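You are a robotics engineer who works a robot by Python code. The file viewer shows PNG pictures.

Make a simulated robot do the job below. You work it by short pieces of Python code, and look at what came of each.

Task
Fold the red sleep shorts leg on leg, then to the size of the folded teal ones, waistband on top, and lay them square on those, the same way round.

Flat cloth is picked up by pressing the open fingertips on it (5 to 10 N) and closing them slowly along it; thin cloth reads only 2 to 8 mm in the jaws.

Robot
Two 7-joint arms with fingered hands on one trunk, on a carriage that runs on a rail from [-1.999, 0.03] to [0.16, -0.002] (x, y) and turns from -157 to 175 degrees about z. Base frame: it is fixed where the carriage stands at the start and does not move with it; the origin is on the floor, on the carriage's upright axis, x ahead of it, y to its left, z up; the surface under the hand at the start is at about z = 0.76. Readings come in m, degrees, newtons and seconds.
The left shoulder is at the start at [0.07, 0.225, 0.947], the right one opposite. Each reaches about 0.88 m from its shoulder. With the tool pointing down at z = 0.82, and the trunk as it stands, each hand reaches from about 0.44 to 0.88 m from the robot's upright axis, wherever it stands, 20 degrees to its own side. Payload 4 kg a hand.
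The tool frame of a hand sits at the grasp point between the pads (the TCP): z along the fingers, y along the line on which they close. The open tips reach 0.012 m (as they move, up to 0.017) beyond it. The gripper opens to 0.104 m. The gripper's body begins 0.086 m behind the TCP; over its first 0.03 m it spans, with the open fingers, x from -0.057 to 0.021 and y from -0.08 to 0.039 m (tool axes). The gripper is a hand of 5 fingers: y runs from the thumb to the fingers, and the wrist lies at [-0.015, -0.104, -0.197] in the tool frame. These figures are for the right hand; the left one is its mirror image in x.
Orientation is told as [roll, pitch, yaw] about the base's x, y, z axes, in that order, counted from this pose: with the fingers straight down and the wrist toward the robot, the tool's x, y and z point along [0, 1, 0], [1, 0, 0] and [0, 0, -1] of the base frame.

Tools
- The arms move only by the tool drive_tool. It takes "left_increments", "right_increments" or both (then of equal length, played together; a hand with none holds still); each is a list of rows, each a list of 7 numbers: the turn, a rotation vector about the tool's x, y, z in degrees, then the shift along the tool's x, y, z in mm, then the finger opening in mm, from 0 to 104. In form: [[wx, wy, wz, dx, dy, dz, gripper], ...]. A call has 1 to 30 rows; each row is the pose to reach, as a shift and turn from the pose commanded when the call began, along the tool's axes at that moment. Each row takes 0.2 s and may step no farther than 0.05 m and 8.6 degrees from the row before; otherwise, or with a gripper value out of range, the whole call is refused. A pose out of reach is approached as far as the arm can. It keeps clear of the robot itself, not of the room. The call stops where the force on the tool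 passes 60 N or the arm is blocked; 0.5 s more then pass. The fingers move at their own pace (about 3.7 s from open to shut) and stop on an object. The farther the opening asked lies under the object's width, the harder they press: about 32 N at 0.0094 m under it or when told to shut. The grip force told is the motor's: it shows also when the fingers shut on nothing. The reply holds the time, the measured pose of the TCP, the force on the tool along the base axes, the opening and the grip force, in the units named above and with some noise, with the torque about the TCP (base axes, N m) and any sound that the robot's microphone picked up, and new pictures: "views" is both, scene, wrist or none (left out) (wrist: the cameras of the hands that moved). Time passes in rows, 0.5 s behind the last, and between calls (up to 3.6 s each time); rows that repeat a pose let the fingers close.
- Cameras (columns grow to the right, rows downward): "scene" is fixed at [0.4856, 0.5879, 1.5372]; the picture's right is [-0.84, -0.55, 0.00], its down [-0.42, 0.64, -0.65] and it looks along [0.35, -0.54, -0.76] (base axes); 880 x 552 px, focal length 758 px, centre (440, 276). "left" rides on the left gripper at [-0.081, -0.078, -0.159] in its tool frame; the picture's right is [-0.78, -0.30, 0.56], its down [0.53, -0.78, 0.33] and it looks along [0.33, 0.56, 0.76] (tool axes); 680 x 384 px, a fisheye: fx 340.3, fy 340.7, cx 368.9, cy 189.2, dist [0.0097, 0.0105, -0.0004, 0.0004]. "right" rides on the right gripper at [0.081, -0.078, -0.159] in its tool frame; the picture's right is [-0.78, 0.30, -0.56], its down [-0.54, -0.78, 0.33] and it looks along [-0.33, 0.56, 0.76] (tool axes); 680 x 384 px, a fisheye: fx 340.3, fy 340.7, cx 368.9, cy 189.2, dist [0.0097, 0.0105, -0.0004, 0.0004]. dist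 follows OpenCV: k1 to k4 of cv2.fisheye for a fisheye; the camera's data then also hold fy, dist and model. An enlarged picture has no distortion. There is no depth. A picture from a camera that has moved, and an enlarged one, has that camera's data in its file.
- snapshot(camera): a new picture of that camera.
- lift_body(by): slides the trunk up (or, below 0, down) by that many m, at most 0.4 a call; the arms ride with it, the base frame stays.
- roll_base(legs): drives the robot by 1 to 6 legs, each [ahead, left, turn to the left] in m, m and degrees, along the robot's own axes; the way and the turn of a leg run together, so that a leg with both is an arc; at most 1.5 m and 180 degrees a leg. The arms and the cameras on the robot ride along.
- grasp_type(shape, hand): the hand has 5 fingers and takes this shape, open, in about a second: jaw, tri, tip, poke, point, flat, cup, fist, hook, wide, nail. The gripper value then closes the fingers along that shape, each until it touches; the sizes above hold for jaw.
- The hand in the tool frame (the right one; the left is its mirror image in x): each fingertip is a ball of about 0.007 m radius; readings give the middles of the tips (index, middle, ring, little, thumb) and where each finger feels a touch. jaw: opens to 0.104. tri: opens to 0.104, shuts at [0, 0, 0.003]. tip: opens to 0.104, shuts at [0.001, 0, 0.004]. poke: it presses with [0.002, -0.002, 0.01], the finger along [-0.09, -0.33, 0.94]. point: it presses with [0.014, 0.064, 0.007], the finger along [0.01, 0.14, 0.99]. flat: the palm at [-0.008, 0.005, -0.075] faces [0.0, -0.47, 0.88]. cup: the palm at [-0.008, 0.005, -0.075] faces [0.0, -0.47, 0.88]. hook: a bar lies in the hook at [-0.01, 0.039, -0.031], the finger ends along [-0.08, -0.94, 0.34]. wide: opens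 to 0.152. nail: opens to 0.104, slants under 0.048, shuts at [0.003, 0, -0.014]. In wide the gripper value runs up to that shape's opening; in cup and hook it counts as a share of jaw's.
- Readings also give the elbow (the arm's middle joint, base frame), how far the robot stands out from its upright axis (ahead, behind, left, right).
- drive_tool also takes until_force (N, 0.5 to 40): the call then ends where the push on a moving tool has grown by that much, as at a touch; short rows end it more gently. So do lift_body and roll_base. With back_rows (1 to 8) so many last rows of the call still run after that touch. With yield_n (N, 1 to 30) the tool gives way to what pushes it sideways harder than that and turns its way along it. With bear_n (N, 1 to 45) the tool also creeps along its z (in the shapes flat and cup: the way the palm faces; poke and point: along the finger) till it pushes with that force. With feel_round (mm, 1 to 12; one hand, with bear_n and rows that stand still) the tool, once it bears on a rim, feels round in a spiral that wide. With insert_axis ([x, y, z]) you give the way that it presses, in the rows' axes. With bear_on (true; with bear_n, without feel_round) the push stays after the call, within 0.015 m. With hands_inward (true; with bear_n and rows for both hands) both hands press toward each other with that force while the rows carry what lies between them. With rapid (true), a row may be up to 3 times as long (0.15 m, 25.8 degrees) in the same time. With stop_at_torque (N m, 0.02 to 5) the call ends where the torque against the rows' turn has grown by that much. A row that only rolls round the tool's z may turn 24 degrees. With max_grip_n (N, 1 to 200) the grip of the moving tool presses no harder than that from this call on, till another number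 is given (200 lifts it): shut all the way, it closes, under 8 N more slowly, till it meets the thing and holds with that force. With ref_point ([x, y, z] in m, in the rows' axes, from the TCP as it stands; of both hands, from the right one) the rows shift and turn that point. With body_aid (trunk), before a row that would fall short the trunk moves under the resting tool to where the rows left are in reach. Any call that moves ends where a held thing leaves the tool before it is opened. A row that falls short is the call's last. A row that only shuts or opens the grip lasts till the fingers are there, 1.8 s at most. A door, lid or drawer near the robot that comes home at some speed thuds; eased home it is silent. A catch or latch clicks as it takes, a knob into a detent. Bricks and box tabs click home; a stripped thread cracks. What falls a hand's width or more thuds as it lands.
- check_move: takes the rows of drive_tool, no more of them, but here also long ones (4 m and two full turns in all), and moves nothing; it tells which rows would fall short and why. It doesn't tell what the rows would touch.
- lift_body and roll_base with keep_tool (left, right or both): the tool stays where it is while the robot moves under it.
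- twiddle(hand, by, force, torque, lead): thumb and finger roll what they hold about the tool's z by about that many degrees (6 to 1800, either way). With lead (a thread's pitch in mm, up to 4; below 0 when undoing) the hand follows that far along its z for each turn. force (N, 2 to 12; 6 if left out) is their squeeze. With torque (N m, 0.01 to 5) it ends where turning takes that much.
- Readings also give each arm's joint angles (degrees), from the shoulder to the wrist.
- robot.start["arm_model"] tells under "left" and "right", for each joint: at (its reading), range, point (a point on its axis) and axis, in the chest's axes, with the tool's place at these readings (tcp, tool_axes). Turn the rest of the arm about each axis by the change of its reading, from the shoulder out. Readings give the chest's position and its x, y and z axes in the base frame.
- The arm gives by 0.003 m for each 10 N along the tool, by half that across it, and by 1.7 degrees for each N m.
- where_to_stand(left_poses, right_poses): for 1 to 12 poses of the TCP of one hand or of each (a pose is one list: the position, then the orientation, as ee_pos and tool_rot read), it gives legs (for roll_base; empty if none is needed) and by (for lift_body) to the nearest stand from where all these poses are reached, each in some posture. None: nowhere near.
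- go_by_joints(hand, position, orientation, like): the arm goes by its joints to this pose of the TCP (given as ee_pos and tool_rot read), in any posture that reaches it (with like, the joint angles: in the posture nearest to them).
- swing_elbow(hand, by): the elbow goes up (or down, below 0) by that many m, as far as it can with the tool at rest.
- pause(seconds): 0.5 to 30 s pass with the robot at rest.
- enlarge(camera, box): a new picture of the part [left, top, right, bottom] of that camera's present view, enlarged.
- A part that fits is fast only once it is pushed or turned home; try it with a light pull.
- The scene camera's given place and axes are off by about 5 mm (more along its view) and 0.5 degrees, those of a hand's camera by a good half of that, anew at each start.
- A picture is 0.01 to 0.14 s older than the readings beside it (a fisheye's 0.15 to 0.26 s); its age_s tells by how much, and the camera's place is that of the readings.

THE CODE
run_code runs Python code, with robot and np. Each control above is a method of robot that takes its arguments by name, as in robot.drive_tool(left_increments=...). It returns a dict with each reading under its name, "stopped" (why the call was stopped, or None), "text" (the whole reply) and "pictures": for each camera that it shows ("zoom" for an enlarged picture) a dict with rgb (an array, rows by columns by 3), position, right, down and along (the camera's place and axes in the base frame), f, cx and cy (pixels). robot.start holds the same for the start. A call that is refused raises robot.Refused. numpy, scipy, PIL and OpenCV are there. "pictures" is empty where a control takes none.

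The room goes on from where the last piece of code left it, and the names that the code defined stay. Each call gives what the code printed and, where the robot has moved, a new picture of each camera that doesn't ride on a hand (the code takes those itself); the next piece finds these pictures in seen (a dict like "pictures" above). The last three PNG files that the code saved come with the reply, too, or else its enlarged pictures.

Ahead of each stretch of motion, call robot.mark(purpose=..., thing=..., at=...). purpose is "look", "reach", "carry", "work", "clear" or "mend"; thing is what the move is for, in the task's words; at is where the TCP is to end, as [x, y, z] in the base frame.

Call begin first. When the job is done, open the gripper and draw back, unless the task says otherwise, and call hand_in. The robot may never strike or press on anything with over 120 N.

Request:
begin()

```text
The code runs in /workdir/runs/start0.
clock: 0.0
left_ee_pos: [0.4903, 0.3875, 0.9818]
left_tool_rot: [0.0, 0.0, 0.0]
left_contact_force: [0.0, 0.0, 0.0]
left_torque: [0.0, 0.0, 0.0]
left_gripper_width: 0.1037
left_gripper_force: 0.1
left_shape: jaw
left_fingertips: [[-0.0062, 0.0576, 0.0032], [0.0108, 0.0588, 0.0038], [0.0277, 0.0602, -0.0007], [0.0433, 0.0574, -0.0196], [-0.0001, -0.0587, 0.0025]]
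left_joint angles: [97.5, 72.6, -55.5, 105.8, 83.4, -98.2, 30.2]
left_elbow: [0.185, 0.545, 0.974]
right_ee_pos: [0.5903, -0.1013, 0.9879]
right_tool_rot: [0.0, 0.0, 0.0]
right_contact_force: [0.0, 0.0, 0.0]
right_torque: [0.0, 0.0, 0.0]
right_gripper_width: 0.1037
right_gripper_force: 0.0
right_shape: jaw
right_fingertips: [[0.0062, 0.058, 0.0029], [-0.0108, 0.0591, 0.0044], [-0.0269, 0.0583, -0.0003], [-0.043, 0.0568, -0.0192], [0.0, -0.0595, 0.0019]]
right_joint angles: [102.2, 27.6, -64.8, 91.0, -112.2, 102.6, -124.0]
right_elbow: [0.371, -0.366, 1.021]
trunk travel left (down, up): [-0.442, 0.498]
robot x, y, heading: [0.0032, 0.0021, 0.3]
stands out: [0.67, 2.22, 0.62, 0.44]
chest position: [0.0, 0.0, 0.947]
chest axes: [[1.0, 0.0, 0.0], [0.0, 1.0, 0.0], [0.0, 0.0, 1.0]]
at 0 s; pictures: scene
```

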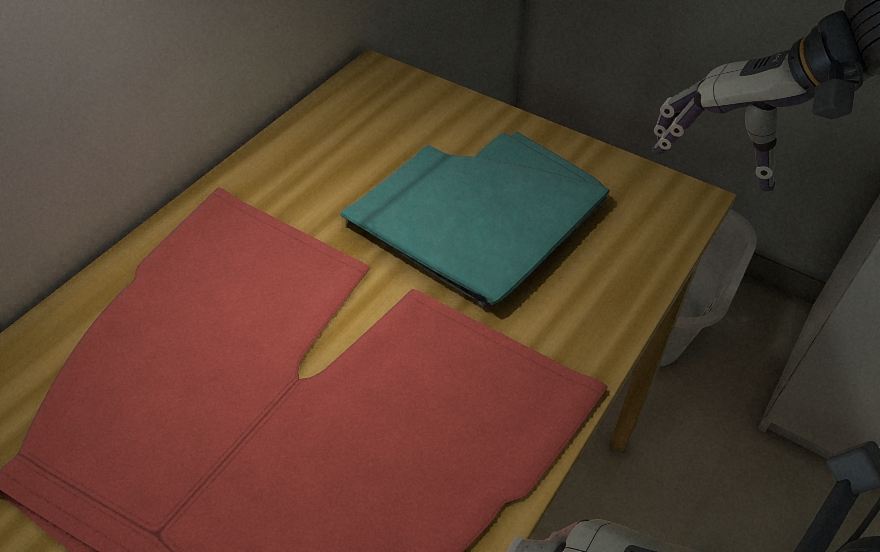

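```python
import numpy as np, cv2
from PIL import Image
print(robot.start.keys())
P={}
for c in ['scene','left','right']:
    r=robot.snapshot(camera=c)
    P[c]=r['pictures'][c]
    print(c,{k:(v if k!='rgb' else v.shape) for k,v in P[c].items()})
def bright(im,g=0.6):
    return (255*(im/255.)**g).astype(np.uint8)
for c in P:
    Image.fromarray(bright(P[c]['rgb'])).resize((P[c]['rgb'].shape[1]*2,P[c]['rgb'].shape[0]*2),Image.LANCZOS).save(c+'.png')
print(robot.start['arm_model'])
```

```text
dict_keys(['stopped', 'text', 'clock', 'left_ee_pos', 'left_tool_rot', 'left_contact_force', 'left_torque', 'left_gripper_width', 'left_gripper_force', 'left_shape', 'left_fingertips', 'left_joint angles', 'left_elbow', 'right_ee_pos', 'right_tool_rot', 'right_contact_force', 'right_torque', 'right_gripper_width', 'right_gripper_force', 'right_shape', 'right_fingertips', 'right_joint angles', 'right_elbow', 'trunk travel left (down, up)', 'robot x, y, heading', 'stands out', 'chest position', 'chest axes', 'pictures', 'arm_model'])
scene {'position': array([0.4856, 0.5879, 1.5372]), 'right': array([-0.8378, -0.546 ,  0.    ]), 'down': array([-0.4154,  0.6374, -0.6489]), 'along': array([ 0.3543, -0.5436, -0.7609]), 'f': 758.3, 'cx': 440.0, 'cy': 276.0, 'age_s': 0.101, 'rgb': (552, 880, 3)}
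left {'position': array([0.4119, 0.3057, 1.1405]), 'right': array([-0.2961, -0.7761, -0.5569]), 'down': array([-0.7768,  0.5349, -0.3324]), 'along': array([ 0.5558,  0.3342, -0.7612]), 'f': 340.3, 'cx': 368.9, 'cy': 189.2, 'fy': 340.7, 'dist': array([ 0.0097,  0.0105, -0.0004,  0.0004]), 'model': 'fisheye', 'age_s': 0.187, 'rgb': (384, 680, 3)}
right {'position': array([ 0.5123, -0.0195,  1.1468]), 'right': array([ 0.2961, -0.7759,  0.5571]), 'down': array([-0.7765, -0.5352, -0.3327]), 'along': array([ 0.5563, -0.3341, -0.7609]), 'f': 340.3, 'cx': 368.9, 'cy': 189.2, 'fy': 340.7, 'dist': array([ 0.0097,  0.0105, -0.0004,  0.0004]), 'model': 'fisheye', 'age_s': 0.191, 'rgb': (384, 680, 3)}
{'left': {'at': [97.48, 72.6, -55.47, 105.83, 83.45, -98.17, 30.15], 'range': [[-66.0, 170.0], [-23.0, 147.0], [-147.0, 147.0], [2.0, 144.0], [-164.0, 164.0], [-115.0, 115.0], [-172.0, 172.0]], 'point': [[0.07, 0.155, 0.0], [0.07, 0.225, 0.0], [0.1002, 0.3223, 0.004], [0.1849, 0.5445, 0.0265], [0.2557, 0.5106, 0.0953], [0.3858, 0.4024, 0.2321], [0.4189, 0.4024, 0.1881]], 'axis': [[0.0, -1.0, 0.0], [-0.1302, 0.0, 0.9915], [-0.2964, -0.9543, -0.0389], [0.6436, -0.1695, -0.7463], [-0.598, 0.4972, -0.6286], [-0.4011, -0.8647, -0.3024], [-0.6019, -0.0001, 0.7986]], 'slides': [False, False, False, False, False, False, False], 'tcp': [0.4903, 0.3874, 0.0348], 'tool_axes': [[0.0, 1.0, 0.0001], [1.0, 0.0, 0.0001], [0.0001, 0.0001, -1.0]]}, 'right': {'at': [102.17, 27.59, -64.76, 91.01, -112.18, 102.56, -123.98], 'range': [[-66.0, 170.0], [-23.0, 147.0], [-147.0, 147.0], [2.0, 144.0], [-164.0, 164.0], [-115.0, 115.0], [-172.0, 172.0]], 'point': [[0.07, -0.155, 0.0], [0.07, -0.225, 0.0], [0.1584, -0.2722, 0.0191], [0.371, -0.3664, 0.0736], [0.4195, -0.2925, 0.1289], [0.4857, -0.1163, 0.2381], [0.5189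, -0.1163, 0.1942]], 'axis': [[0.0, -1.0, 0.0], [0.2109, 0.0, -0.9775], [0.8664, -0.4631, 0.1869], [-0.3838, -0.378, 0.8425], [0.3042, 0.8097, 0.5018], [-0.6624, 0.5584, -0.4994], [0.602, 0.0001, -0.7985]], 'slides': [False, False, False, False, False, False, False], 'tcp': [0.5902, -0.1013, 0.0409], 'tool_axes': [[-0.0005, 1.0, -0.0003], [1.0, 0.0005, 0.0003], [0.0003, -0.0003, -1.0]]}}
at 0 s; pictures: scene.png, left.png, right.png
```

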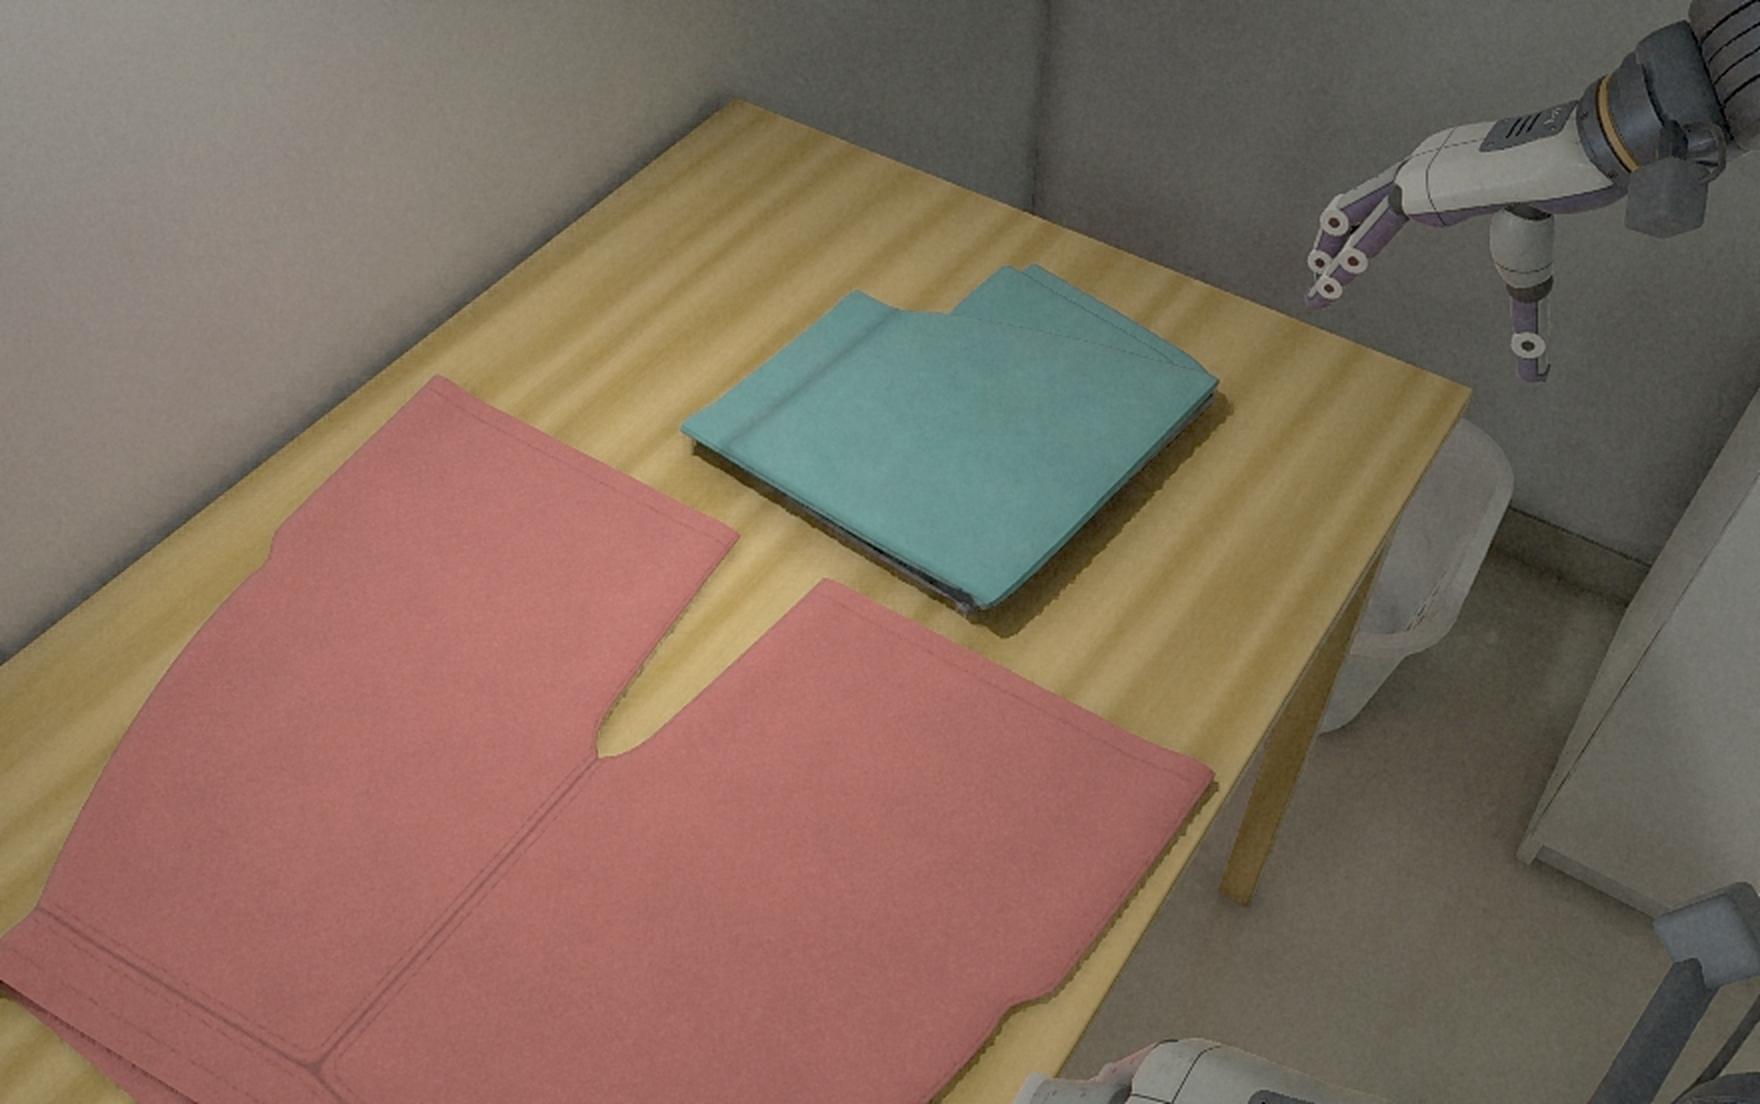

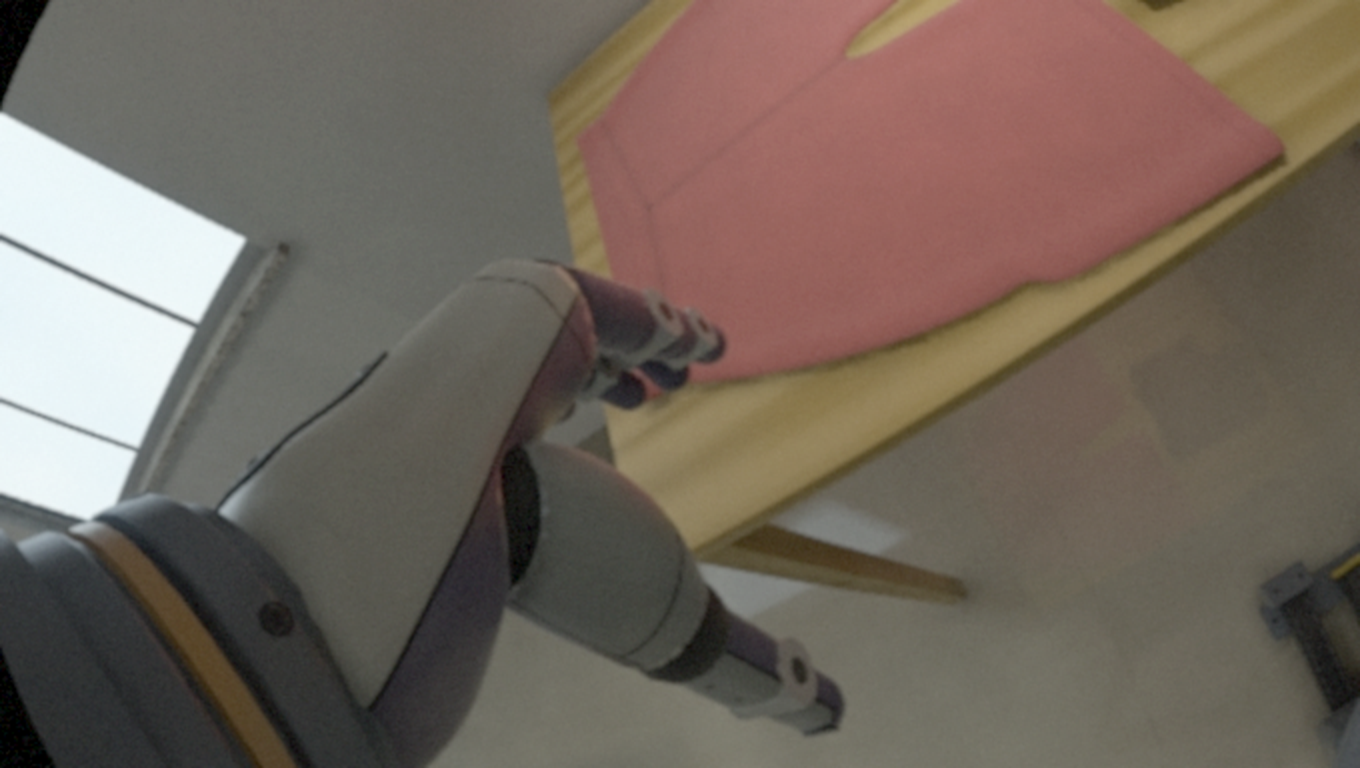

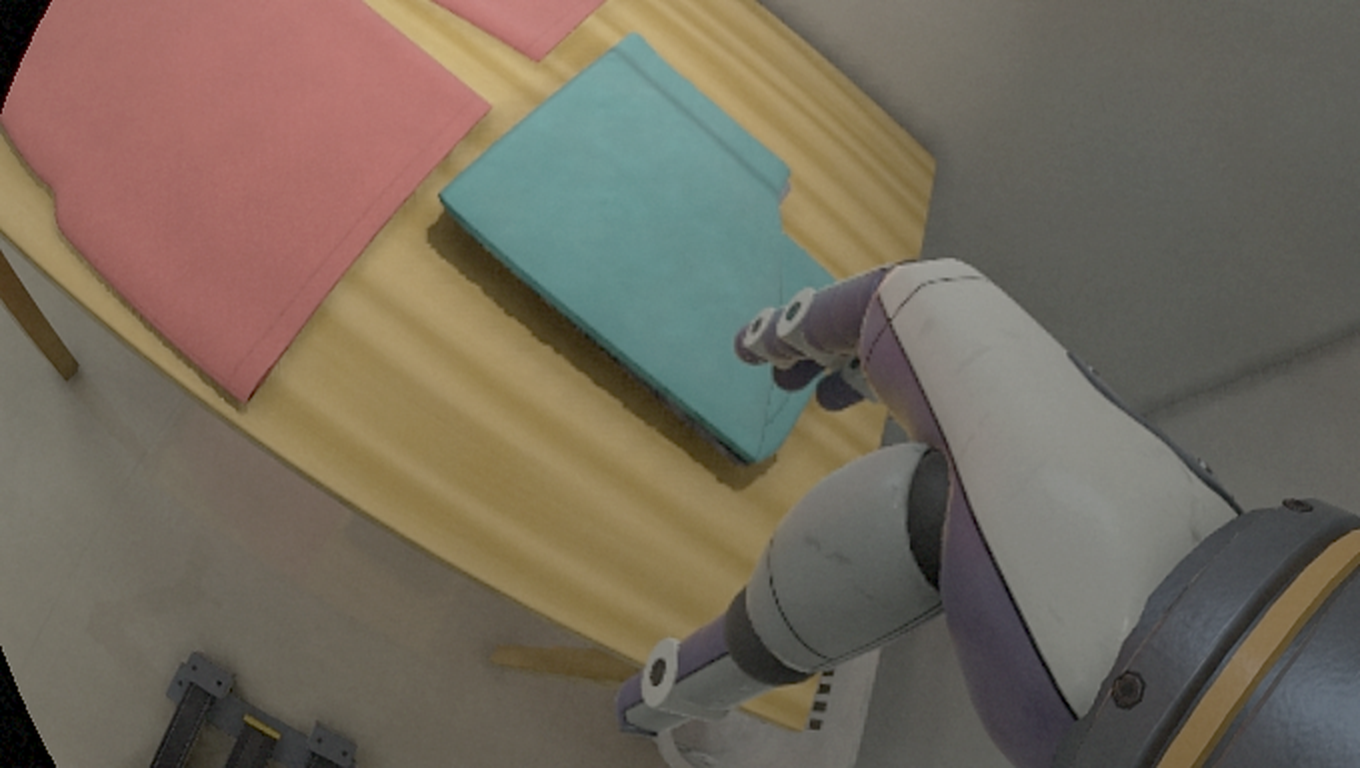

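```python
def proj(p,X):
    X=np.asarray(X,float); d=X-p['position']
    x=d@p['right'];y=d@p['down'];z=d@p['along']
    if p.get('model')=='fisheye':
        r=np.hypot(x,y); th=np.arctan2(r,z); k=p['dist']
        td=th*(1+k[0]*th**2+k[1]*th**4+k[2]*th**6+k[3]*th**8)
        s=td/np.maximum(r,1e-9)
        return np.stack([p['cx']+p['f']*x*s,p['cy']+p['fy']*y*s],-1)
    z=np.where(z>1e-3,z,1e-3)
    return np.stack([p['cx']+p['f']*x/z,p['cy']+p.get('fy',p['f'])*y/z],-1)
def ray(p,u,v):
    a=(u-p['cx'])/p['f'];b=(v-p['cy'])/p.get('fy',p['f'])
    if p.get('model')=='fisheye':
        td=np.hypot(a,b);th=td;k=p['dist']
        for i in range(20): th=td/(1+k[0]*th**2+k[1]*th**4+k[2]*th**6+k[3]*th**8)
        s=np.sin(th)/max(td,1e-9)
        d=a*s*p['right']+b*s*p['down']+np.cos(th)*p['along']
    else: d=a*p['right']+b*p['down']+p['along']
    return d/np.linalg.norm(d)
def hit(p,u,v,z=0.76):
    d=ray(p,u,v);return p['position']+d*(z-p['position'][2])/d[2]
def tri(obs):
    A=np.zeros((3,3));b=np.zeros(3)
    for p,u,v in obs:
        d=ray(p,u,v);M=np.eye(3)-np.outer(d,d);A+=M;b+=M@p['position']
    X=np.linalg.solve(A,b)
    return X,[np.round(proj(p,X)-[u,v],1) for p,u,v in obs]
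def top(p,z=0.76,x0=0.4,x1=1.2,y0=-0.55,y1=0.75,s=1000,grid=True,g=0.6):
    xs=x1-np.arange(int((x1-x0)*s))/s; ys=y1-np.arange(int((y1-y0)*s))/s
    X,Y=np.meshgrid(xs,ys,indexing='ij')
    uv=proj(p,np.stack([X,Y,np.full_like(X,z)],-1)).astype(np.float32)
    im=cv2.remap(bright(p['rgb'],g),uv[...,0],uv[...,1],cv2.INTER_CUBIC)
    if grid:
        o=im.copy()
        for x in np.arange(np.ceil(x0*10-1e-6)/10,x1,0.1):
            r=int(round((x1-x)*s));cv2.line(o,(0,r),(im.shape[1],r),(255,255,255),1);cv2.putText(im,'%.1f'%x,(2,r-2),0,0.45,(255,255,0),1);cv2.putText(o,'%.1f'%x,(2,r-2),0,0.45,(255,255,0),1)
        for y in np.arange(np.ceil(y0*10-1e-6)/10,y1,0.1):
            c=int(round((y1-y)*s));cv2.line(o,(c,0),(c,im.shape[0]),(255,255,255),1);cv2.putText(im,'%.1f'%y,(c+2,12),0,0.45,(255,255,0),1);cv2.putText(o,'%.1f'%y,(c+2,12),0,0.45,(255,255,0),1)
        im=cv2.addWeighted(im,0.7,o,0.3,0)
    return im
for c in P: Image.fromarray(top(P[c])).save('top_'+c+'.png')
S,L,R=P['scene'],P['left'],P['right']
print('near hem outer',tri([(S,607,387),(L,641,75),(R,123,200)]))
print('near hem inner',tri([(S,412,289.5),(R,245.5,53)]))
print('far hem inner',tri([(S,369.5,267.5),(R,269.5,30.5)]))
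print('crotch',tri([(S,299,378.5),(L,423,28)]))
print('waist mid',tri([(S,159,532),(L,325,104)]))
print('teal near left',tri([(S,493,302),(R,220,98)]))
print('teal far left',tri([(S,341,215),(R,318,17)]))
print('teal near right',tri([(S,609,190),(R,377,231)]))
print('teal waist right',tri([(S,428,145),(R,394,83)]))
print('table far right',tri([(S,368,49),(R,468,81)]))
print('table near right',tri([(S,736,194),(R,404,365)]))
```

```text
near hem outer (array([0.58935162, 0.07839992, 0.77046634]), [array([-5.3, -1.4]), array([3.5, 0.1]), array([-2.8,  1.5])])
near hem inner (array([0.86315713, 0.07715394, 0.76847365]), [array([-0.5, -1. ]), array([-0.8,  0.6])])
far hem inner (array([0.93324041, 0.07628297, 0.76844626]), [array([-0.5, -1.3]), array([-1. ,  0.6])])
crotch (array([0.89502013, 0.26625204, 0.77305489]), [array([ 0.2, -0.9]), array([-0.2,  0.6])])
waist mid (array([0.89517637, 0.48889463, 0.773381  ]), [array([ 0. , -0.9]), array([-0.1,  0.5])])
teal near left (array([0.75478632, 0.05462095, 0.79275728]), [array([-0.7, -1. ]), array([-1. ,  0.8])])
teal far left (array([1.01510127, 0.03054492, 0.78636768]), [array([-0.5, -1.8]), array([-1.4,  0.7])])
teal near right (array([ 0.71603538, -0.20211191,  0.80178895]), [array([-0.2, -0.5]), array([-0.5,  0.3])])
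teal waist right (array([ 0.98501222, -0.14549273,  0.79897141]), [array([0. , 0.4]), array([ 0.3, -0.1])])
table far right (array([ 1.24128314, -0.33559524,  0.7678645 ]), [array([-0.1,  1.3]), array([ 0.8, -0.2])])
table near right (array([ 0.56879389, -0.31431128,  0.78439552]), [array([-2.5, -2.1]), array([-1.9,  2.9])])
at 0 s; pictures: top_scene.png, top_left.png, top_right.png
```

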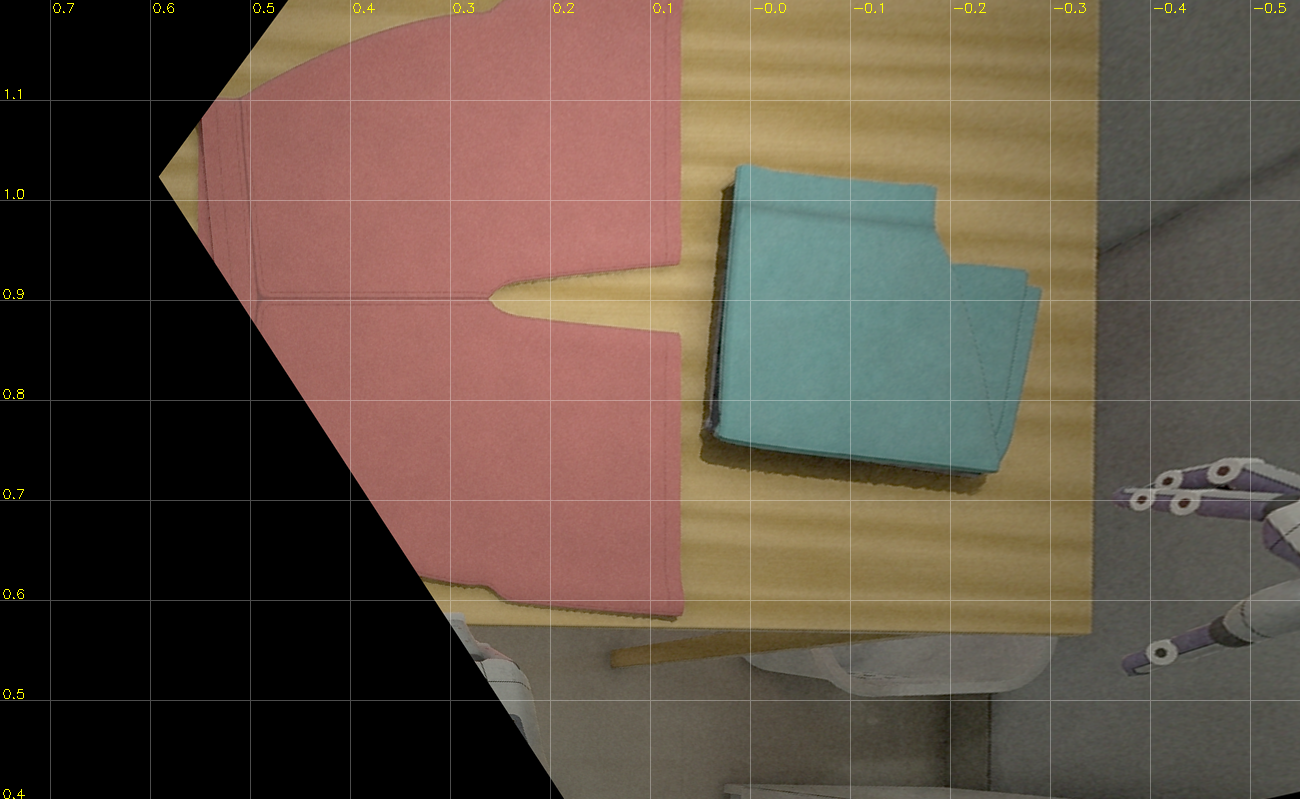

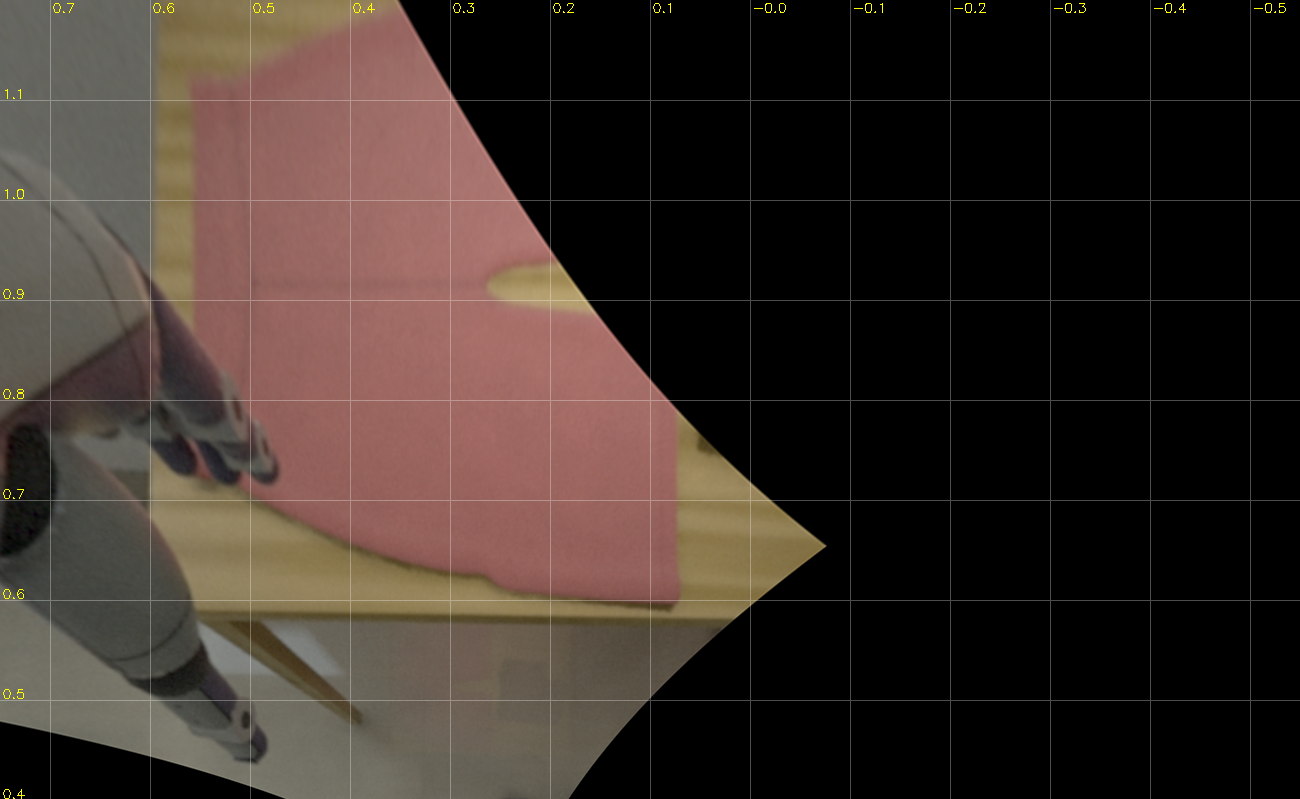

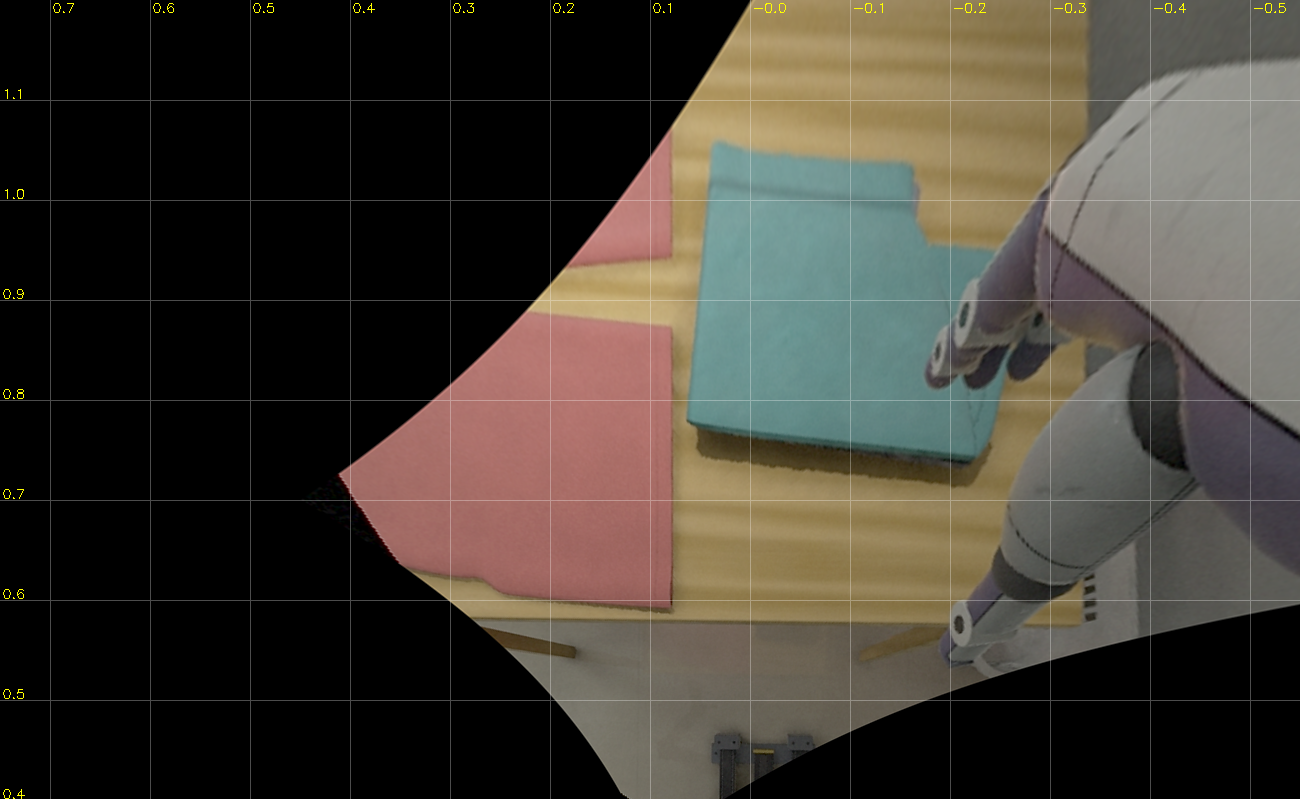

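```python
Z1=robot.enlarge(camera='scene',box=[325,115,625,325])['pictures']['zoom']
print({k:(v if k!='rgb' else v.shape) for k,v in Z1.items()})
Image.fromarray(bright(Z1['rgb'],0.5)).resize((1500,int(1500*Z1['rgb'].shape[0]/Z1['rgb'].shape[1])),Image.LANCZOS).save('a.png')
Z2=robot.enlarge(camera='right',box=[200,0,440,250])['pictures']['zoom']
Image.fromarray(bright(Z2['rgb'],0.5)).resize((1100,int(1100*Z2['rgb'].shape[0]/Z2['rgb'].shape[1])),Image.LANCZOS).save('b.png')
Image.fromarray(top(S,z=0.77,x0=0.5,x1=1.3,y0=-0.4,y1=0.65,s=1400)).save('c.png')
```

```text
{'position': array([0.4856, 0.5879, 1.5372]), 'right': array([-0.8378, -0.546 ,  0.    ]), 'down': array([-0.4154,  0.6374, -0.6489]), 'along': array([ 0.3543, -0.5436, -0.7609]), 'f': 1993.3, 'cx': 348.0, 'cy': 423.2, 'age_s': 0.101, 'rgb': (552, 880, 3)}
at 0 s; pictures: a.png, b.png, c.png
```

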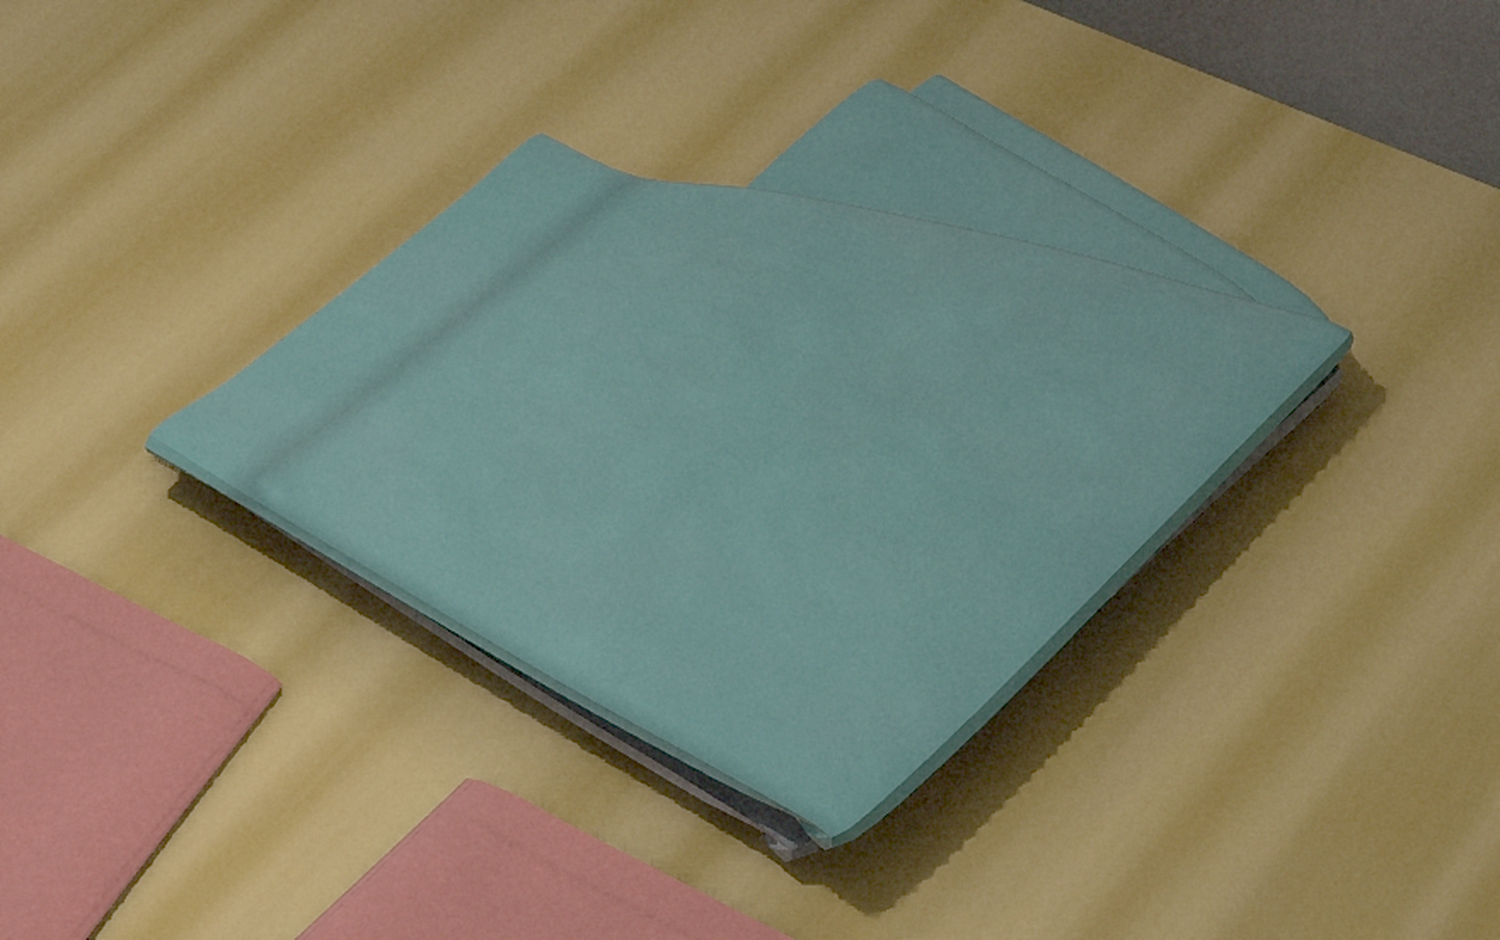

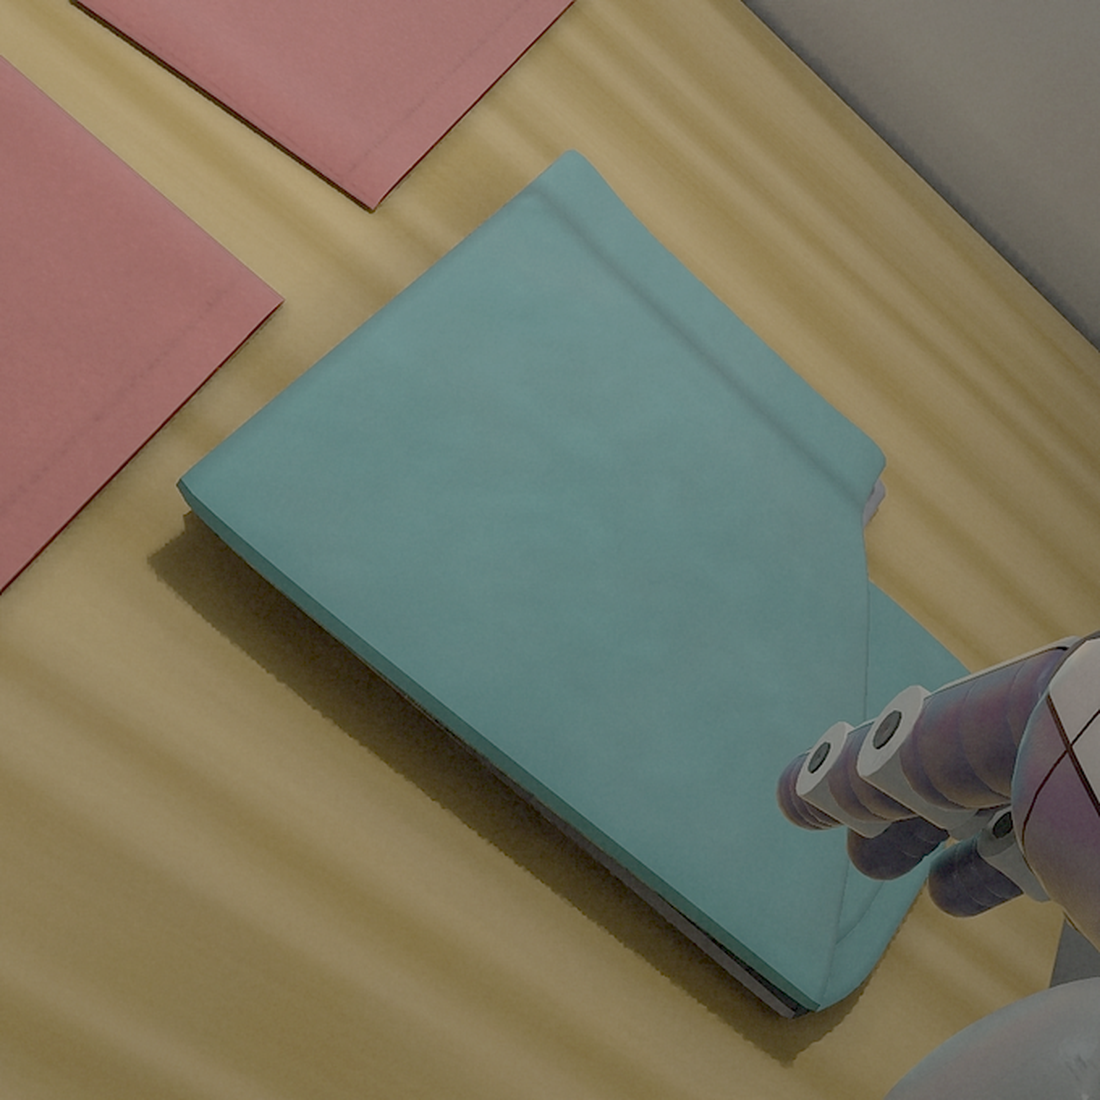

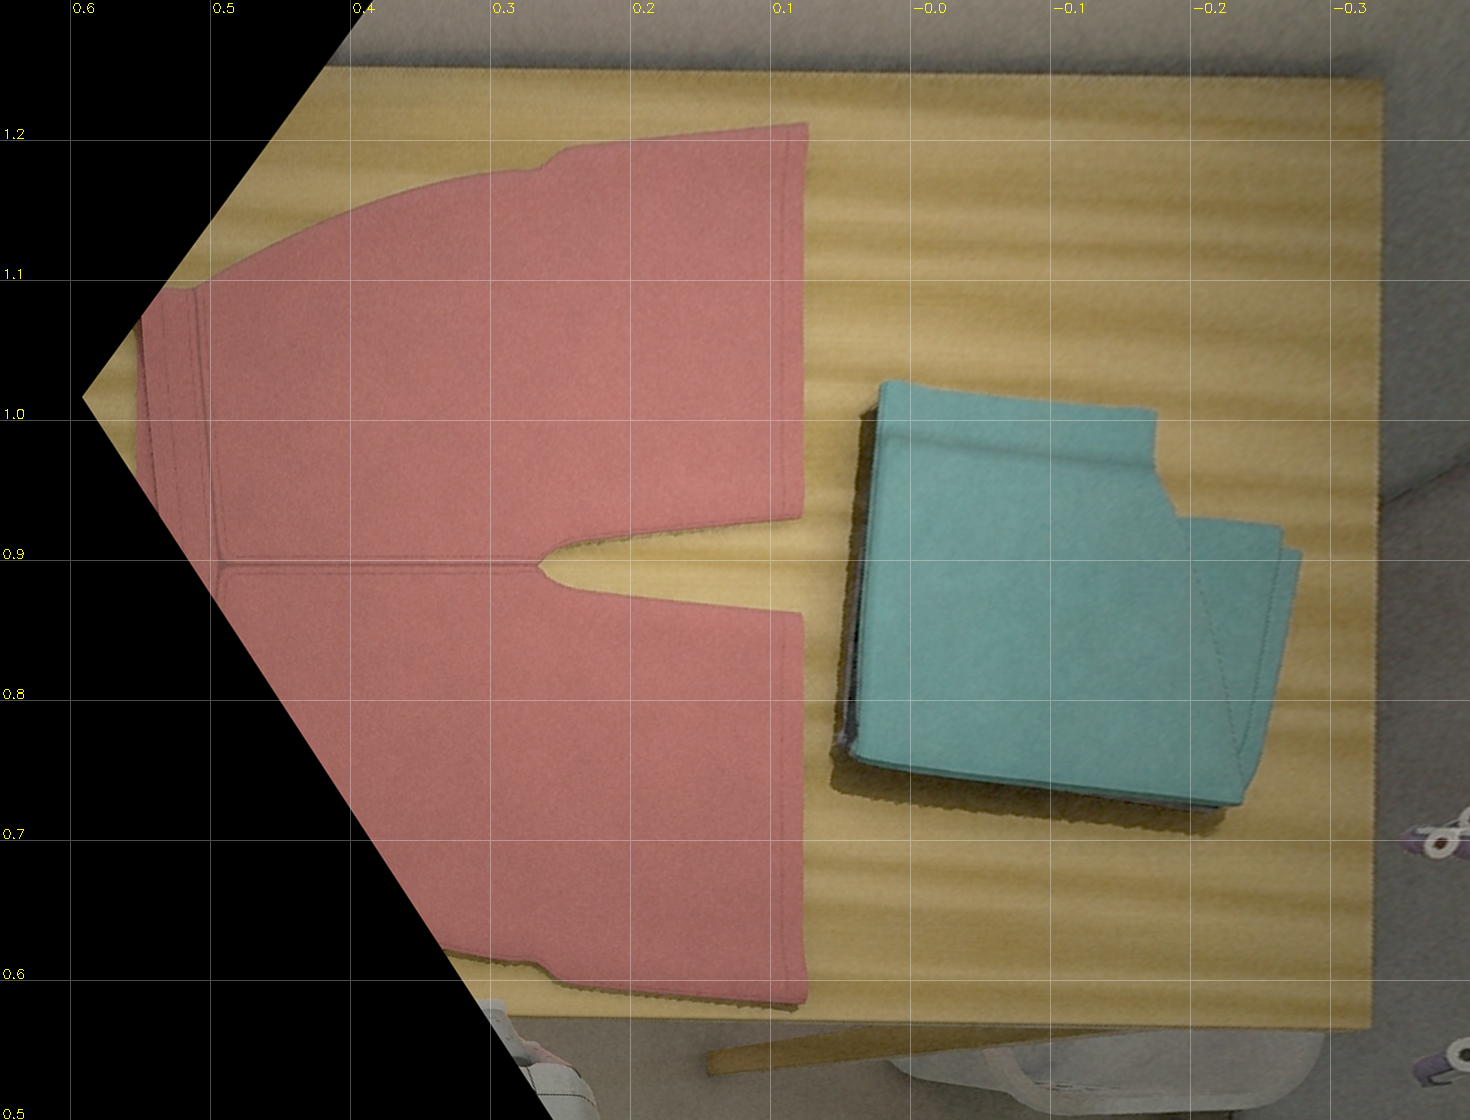

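```python
from scipy.spatial.transform import Rotation as Rot
from scipy.optimize import least_squares
AM=robot.start['arm_model']
R0=np.array([[0,1,0],[1,0,0],[0,0,-1.]]).T
def Rtool(rpy): return Rot.from_euler('xyz',rpy,degrees=True).as_matrix()@R0
def fk(h,q):
    m=AM[h];Rm=np.eye(3);t=np.zeros(3);pts=[]
    for i in range(7):
        a=np.array(m['axis'][i]);a/=np.linalg.norm(a);p=np.array(m['point'][i])
        pts.append(Rm@p+t)
        Ri=Rot.from_rotvec(a*np.radians(q[i]-m['at'][i])).as_matrix()
        t=t+Rm@(p-Ri@p);Rm=Rm@Ri
    return Rm@np.array(m['tcp'])+t,Rm@np.array(m['tool_axes']).T,np.array(pts)
def ik(h,pos,Rt,base,q0,w=0.0005):
    bx,hd,cz=base;Rb=Rot.from_euler('z',hd,degrees=True).as_matrix()
    p=Rb.T@(np.array(pos)-[bx,0,cz]);Rl=Rb.T@Rt
    rg=np.array(AM[h]['range']);mid=rg.mean(1);half=(rg[:,1]-rg[:,0])/2
    def f(q):
        a,b,_=fk(h,q)
        return np.r_[(a-p)*10,Rot.from_matrix(b@Rl.T).as_rotvec(),w*(q-q0)/10,0.01*((q-mid)/half)**4]
    s=least_squares(f,np.clip(q0,rg[:,0]+1,rg[:,1]-1),bounds=(rg[:,0],rg[:,1]))
    a,b,pts=fk(h,s.x)
    return s.x,np.linalg.norm(a-p),np.degrees(np.linalg.norm(Rot.from_matrix(b@Rl.T).as_rotvec())),(Rb@pts.T).T+[bx,0,cz]
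np.set_printoptions(precision=3,suppress=True,linewidth=160)
def test(h,seq,q=None):
    q=np.array(AM[h]['at']) if q is None else q
    for pos,rpy,base in seq:
        q,e,er,pts=ik(h,pos,Rtool(rpy),base,q)
        print(h,pos,rpy,base,'q',np.round(q),'err %.3f %.1f'%(e,er),'elbow',pts[3],'wr',pts[5])
    return q
for cz in (0.947,1.08):
    b0=(0,15,cz);b1=(0.16,15,cz)
    test('right',[([.62,.11,.78],[0,0,0],b0),([.5,.11,.82],[0,0,0],b0),([.38,.11,.87],[0,0,0],b0),([.55,.11,1.02],[0,0,0],b0),([.71,.11,1.02],[0,0,0],b1),([.915,.11,.79],[0,10,0],b1)])
    test('left',[([.73,.52,.78],[0,0,0],b0),([.61,.52,.82],[0,0,0],b0),([.48,.52,.84],[0,0,0],b0),([.58,.52,.92],[0,0,0],b0),([.74,.52,.92],[0,0,0],b1),([.80,.52,.79],[0,10,0],b1)])
print('cabinet corner',hit(S,762,428,0),hit(S,815,303,0),'wall',hit(S,748,255,0.08),'basket',hit(S,750,250,0.4))
print(robot.where_to_stand(right_poses=[[.62,.11,.78,0,0,0],[.40,.11,.87,0,0,0],[.915,.11,.79,0,0,0]],left_poses=[[.73,.52,.78,0,0,0],[.48,.52,.84,0,0,0],[.80,.52,.79,0,0,0]])['text'])
```

```text
right [0.62, 0.11, 0.78] [0, 0, 0] (0, 15, 0.947) q [ 102.   21. -101.   92. -116.   81.  -91.] err 0.000 0.0 elbow [ 0.46  -0.219  1.009] wr [0.516 0.095 0.977]
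right [0.5, 0.11, 0.82] [0, 0, 0] (0, 15, 0.947) q [ 118.   19. -107.  111. -104.   84.  -73.] err 0.000 0.0 elbow [ 0.433 -0.214  1.093] wr [0.396 0.095 1.017]
right [0.38, 0.11, 0.87] [0, 0, 0] (0, 15, 0.947) q [ 133.   13. -102.  123.  -87.   86.  -59.] err 0.000 0.0 elbow [ 0.38  -0.189  1.173] wr [0.276 0.095 1.067]
right [0.55, 0.11, 1.02] [0, 0, 0] (0, 15, 0.947) q [ 134.   17. -103.   86.  -85.   89. -101.] err 0.000 0.0 elbow [ 0.379 -0.216  1.174] wr [0.446 0.095 1.217]
right [0.71, 0.11, 1.02] [0, 0, 0] (0.16, 15, 0.947) q [ 134.   17. -103.   86.  -85.   89. -101.] err 0.000 0.0 elbow [ 0.539 -0.216  1.175] wr [0.606 0.095 1.217]
right [0.915, 0.11, 0.79] [0, 10, 0] (0.16, 15, 0.947) q [  98.    6. -100.   39.  -99.   73. -130.] err 0.000 0.0 elbow [ 0.616 -0.127  0.993] wr [0.846 0.095 1.002]
left [0.73, 0.52, 0.78] [0, 0, 0] (0, 15, 0.947) q [ 90.  14. -62.   7.  77. -54. -26.] err 0.005 5.5 elbow [0.316 0.384 0.958] wr [0.605 0.522 0.968]
left [0.61, 0.52, 0.82] [0, 0, 0] (0, 15, 0.947) q [ 97.  17. -60.   2.  77. -83. -33.] err 0.013 16.5 elbow [0.303 0.4   0.999] wr [0.569 0.576 1.034]
left [0.48, 0.52, 0.84] [0, 0, 0] (0, 15, 0.947) q [  99.   24.  -64.    2.   84. -108.  -38.] err 0.034 38.4 elbow [0.28  0.434 1.004] wr [0.521 0.641 1.044]
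left [0.58, 0.52, 0.92] [0, 0, 0] (0, 15, 0.947) q [ 98.  47. -71.  64.  83. -78.   2.] err 0.000 0.0 elbow [0.183 0.526 0.986] wr [0.476 0.535 1.117]
left [0.74, 0.52, 0.92] [0, 0, 0] (0.16, 15, 0.947) q [101.  48. -76.  64.  86. -75.   2.] err 0.000 0.0 elbow [0.339 0.527 0.996] wr [0.636 0.535 1.117]
left [0.8, 0.52, 0.79] [0, 10, 0] (0.16, 15, 0.947) q [ 91.  30. -77.  37.  84. -72. -10.] err 0.000 0.0 elbow [0.422 0.464 0.957] wr [0.731 0.535 1.002]
right [0.62, 0.11, 0.78] [0, 0, 0] (0, 15, 1.08) q [  88.   20. -104.   89. -130.   75.  -85.] err 0.000 0.0 elbow [ 0.466 -0.21   1.061] wr [0.516 0.095 0.977]
right [0.5, 0.11, 0.82] [0, 0, 0] (0, 15, 1.08) q [ 100.   18. -112.  112. -123.   83.  -64.] err 0.000 0.0 elbow [ 0.463 -0.198  1.13 ] wr [0.396 0.095 1.017]
right [0.38, 0.11, 0.87] [0, 0, 0] (0, 15, 1.08) q [ 116.    7. -112.  127. -107.   85.  -44.] err 0.000 0.0 elbow [ 0.429 -0.139  1.223] wr [0.276 0.095 1.067]
right [0.55, 0.11, 1.02] [0, 0, 0] (0, 15, 1.08) q [ 122.   20. -105.  100.  -98.   83.  -87.] err 0.000 0.0 elbow [ 0.42  -0.223  1.25 ] wr [0.446 0.095 1.217]
right [0.71, 0.11, 1.02] [0, 0, 0] (0.16, 15, 1.08) q [ 122.   20. -105.  100.  -98.   83.  -87.] err 0.000 0.0 elbow [ 0.58  -0.223  1.25 ] wr [0.606 0.095 1.217]
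right [0.915, 0.11, 0.79] [0, 10, 0] (0.16, 15, 1.08) q [  86.    5. -100.   38. -106.   63. -126.] err 0.000 0.0 elbow [ 0.617 -0.123  1.053] wr [0.846 0.095 1.002]
left [0.73, 0.52, 0.78] [0, 0, 0] (0, 15, 1.08) q [ 78.  13. -62.   7.  80. -41. -30.] err 0.008 7.5 elbow [0.312 0.38  1.021] wr [0.597 0.516 0.966]
left [0.61, 0.52, 0.82] [0, 0, 0] (0, 15, 1.08) q [ 85.  18. -57.   2.  81. -73. -38.] err 0.014 17.3 elbow [0.305 0.404 1.061] wr [0.569 0.582 1.029]
left [0.48, 0.52, 0.84] [0, 0, 0] (0, 15, 1.08) q [ 85.  25. -56.   2.  85. -98. -44.] err 0.033 40.0 elbow [0.279 0.443 1.061] wr [0.517 0.655 1.029]
left [0.58, 0.52, 0.92] [0, 0, 0] (0, 15, 1.08) q [ 75.  49. -58.  73.  72. -70.   3.] err 0.000 0.0 elbow [0.167 0.534 1.031] wr [0.476 0.535 1.117]
left [0.74, 0.52, 0.92] [0, 0, 0] (0.16, 15, 1.08) q [ 78.  50. -63.  73.  75. -68.   4.] err 0.000 0.0 elbow [0.324 0.536 1.041] wr [0.636 0.535 1.117]
left [0.8, 0.52, 0.79] [0, 10, 0] (0.16, 15, 1.08) q [ 76.  29. -65.  35.  74. -63. -13.] err 0.000 0.0 elbow [0.421 0.455 1.012] wr [0.731 0.535 1.002]
cabinet corner [ 0.339 -0.53   0.   ] [ 0.339 -0.963  0.   ] wall [ 0.536 -0.948  0.08 ] basket [ 0.526 -0.626  0.4  ]
legs: [[0.1607, -0.0024, 0.0], [0.0, 0.0, 15.0]]
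by: -0.1
at 0 s; pictures: scene
```

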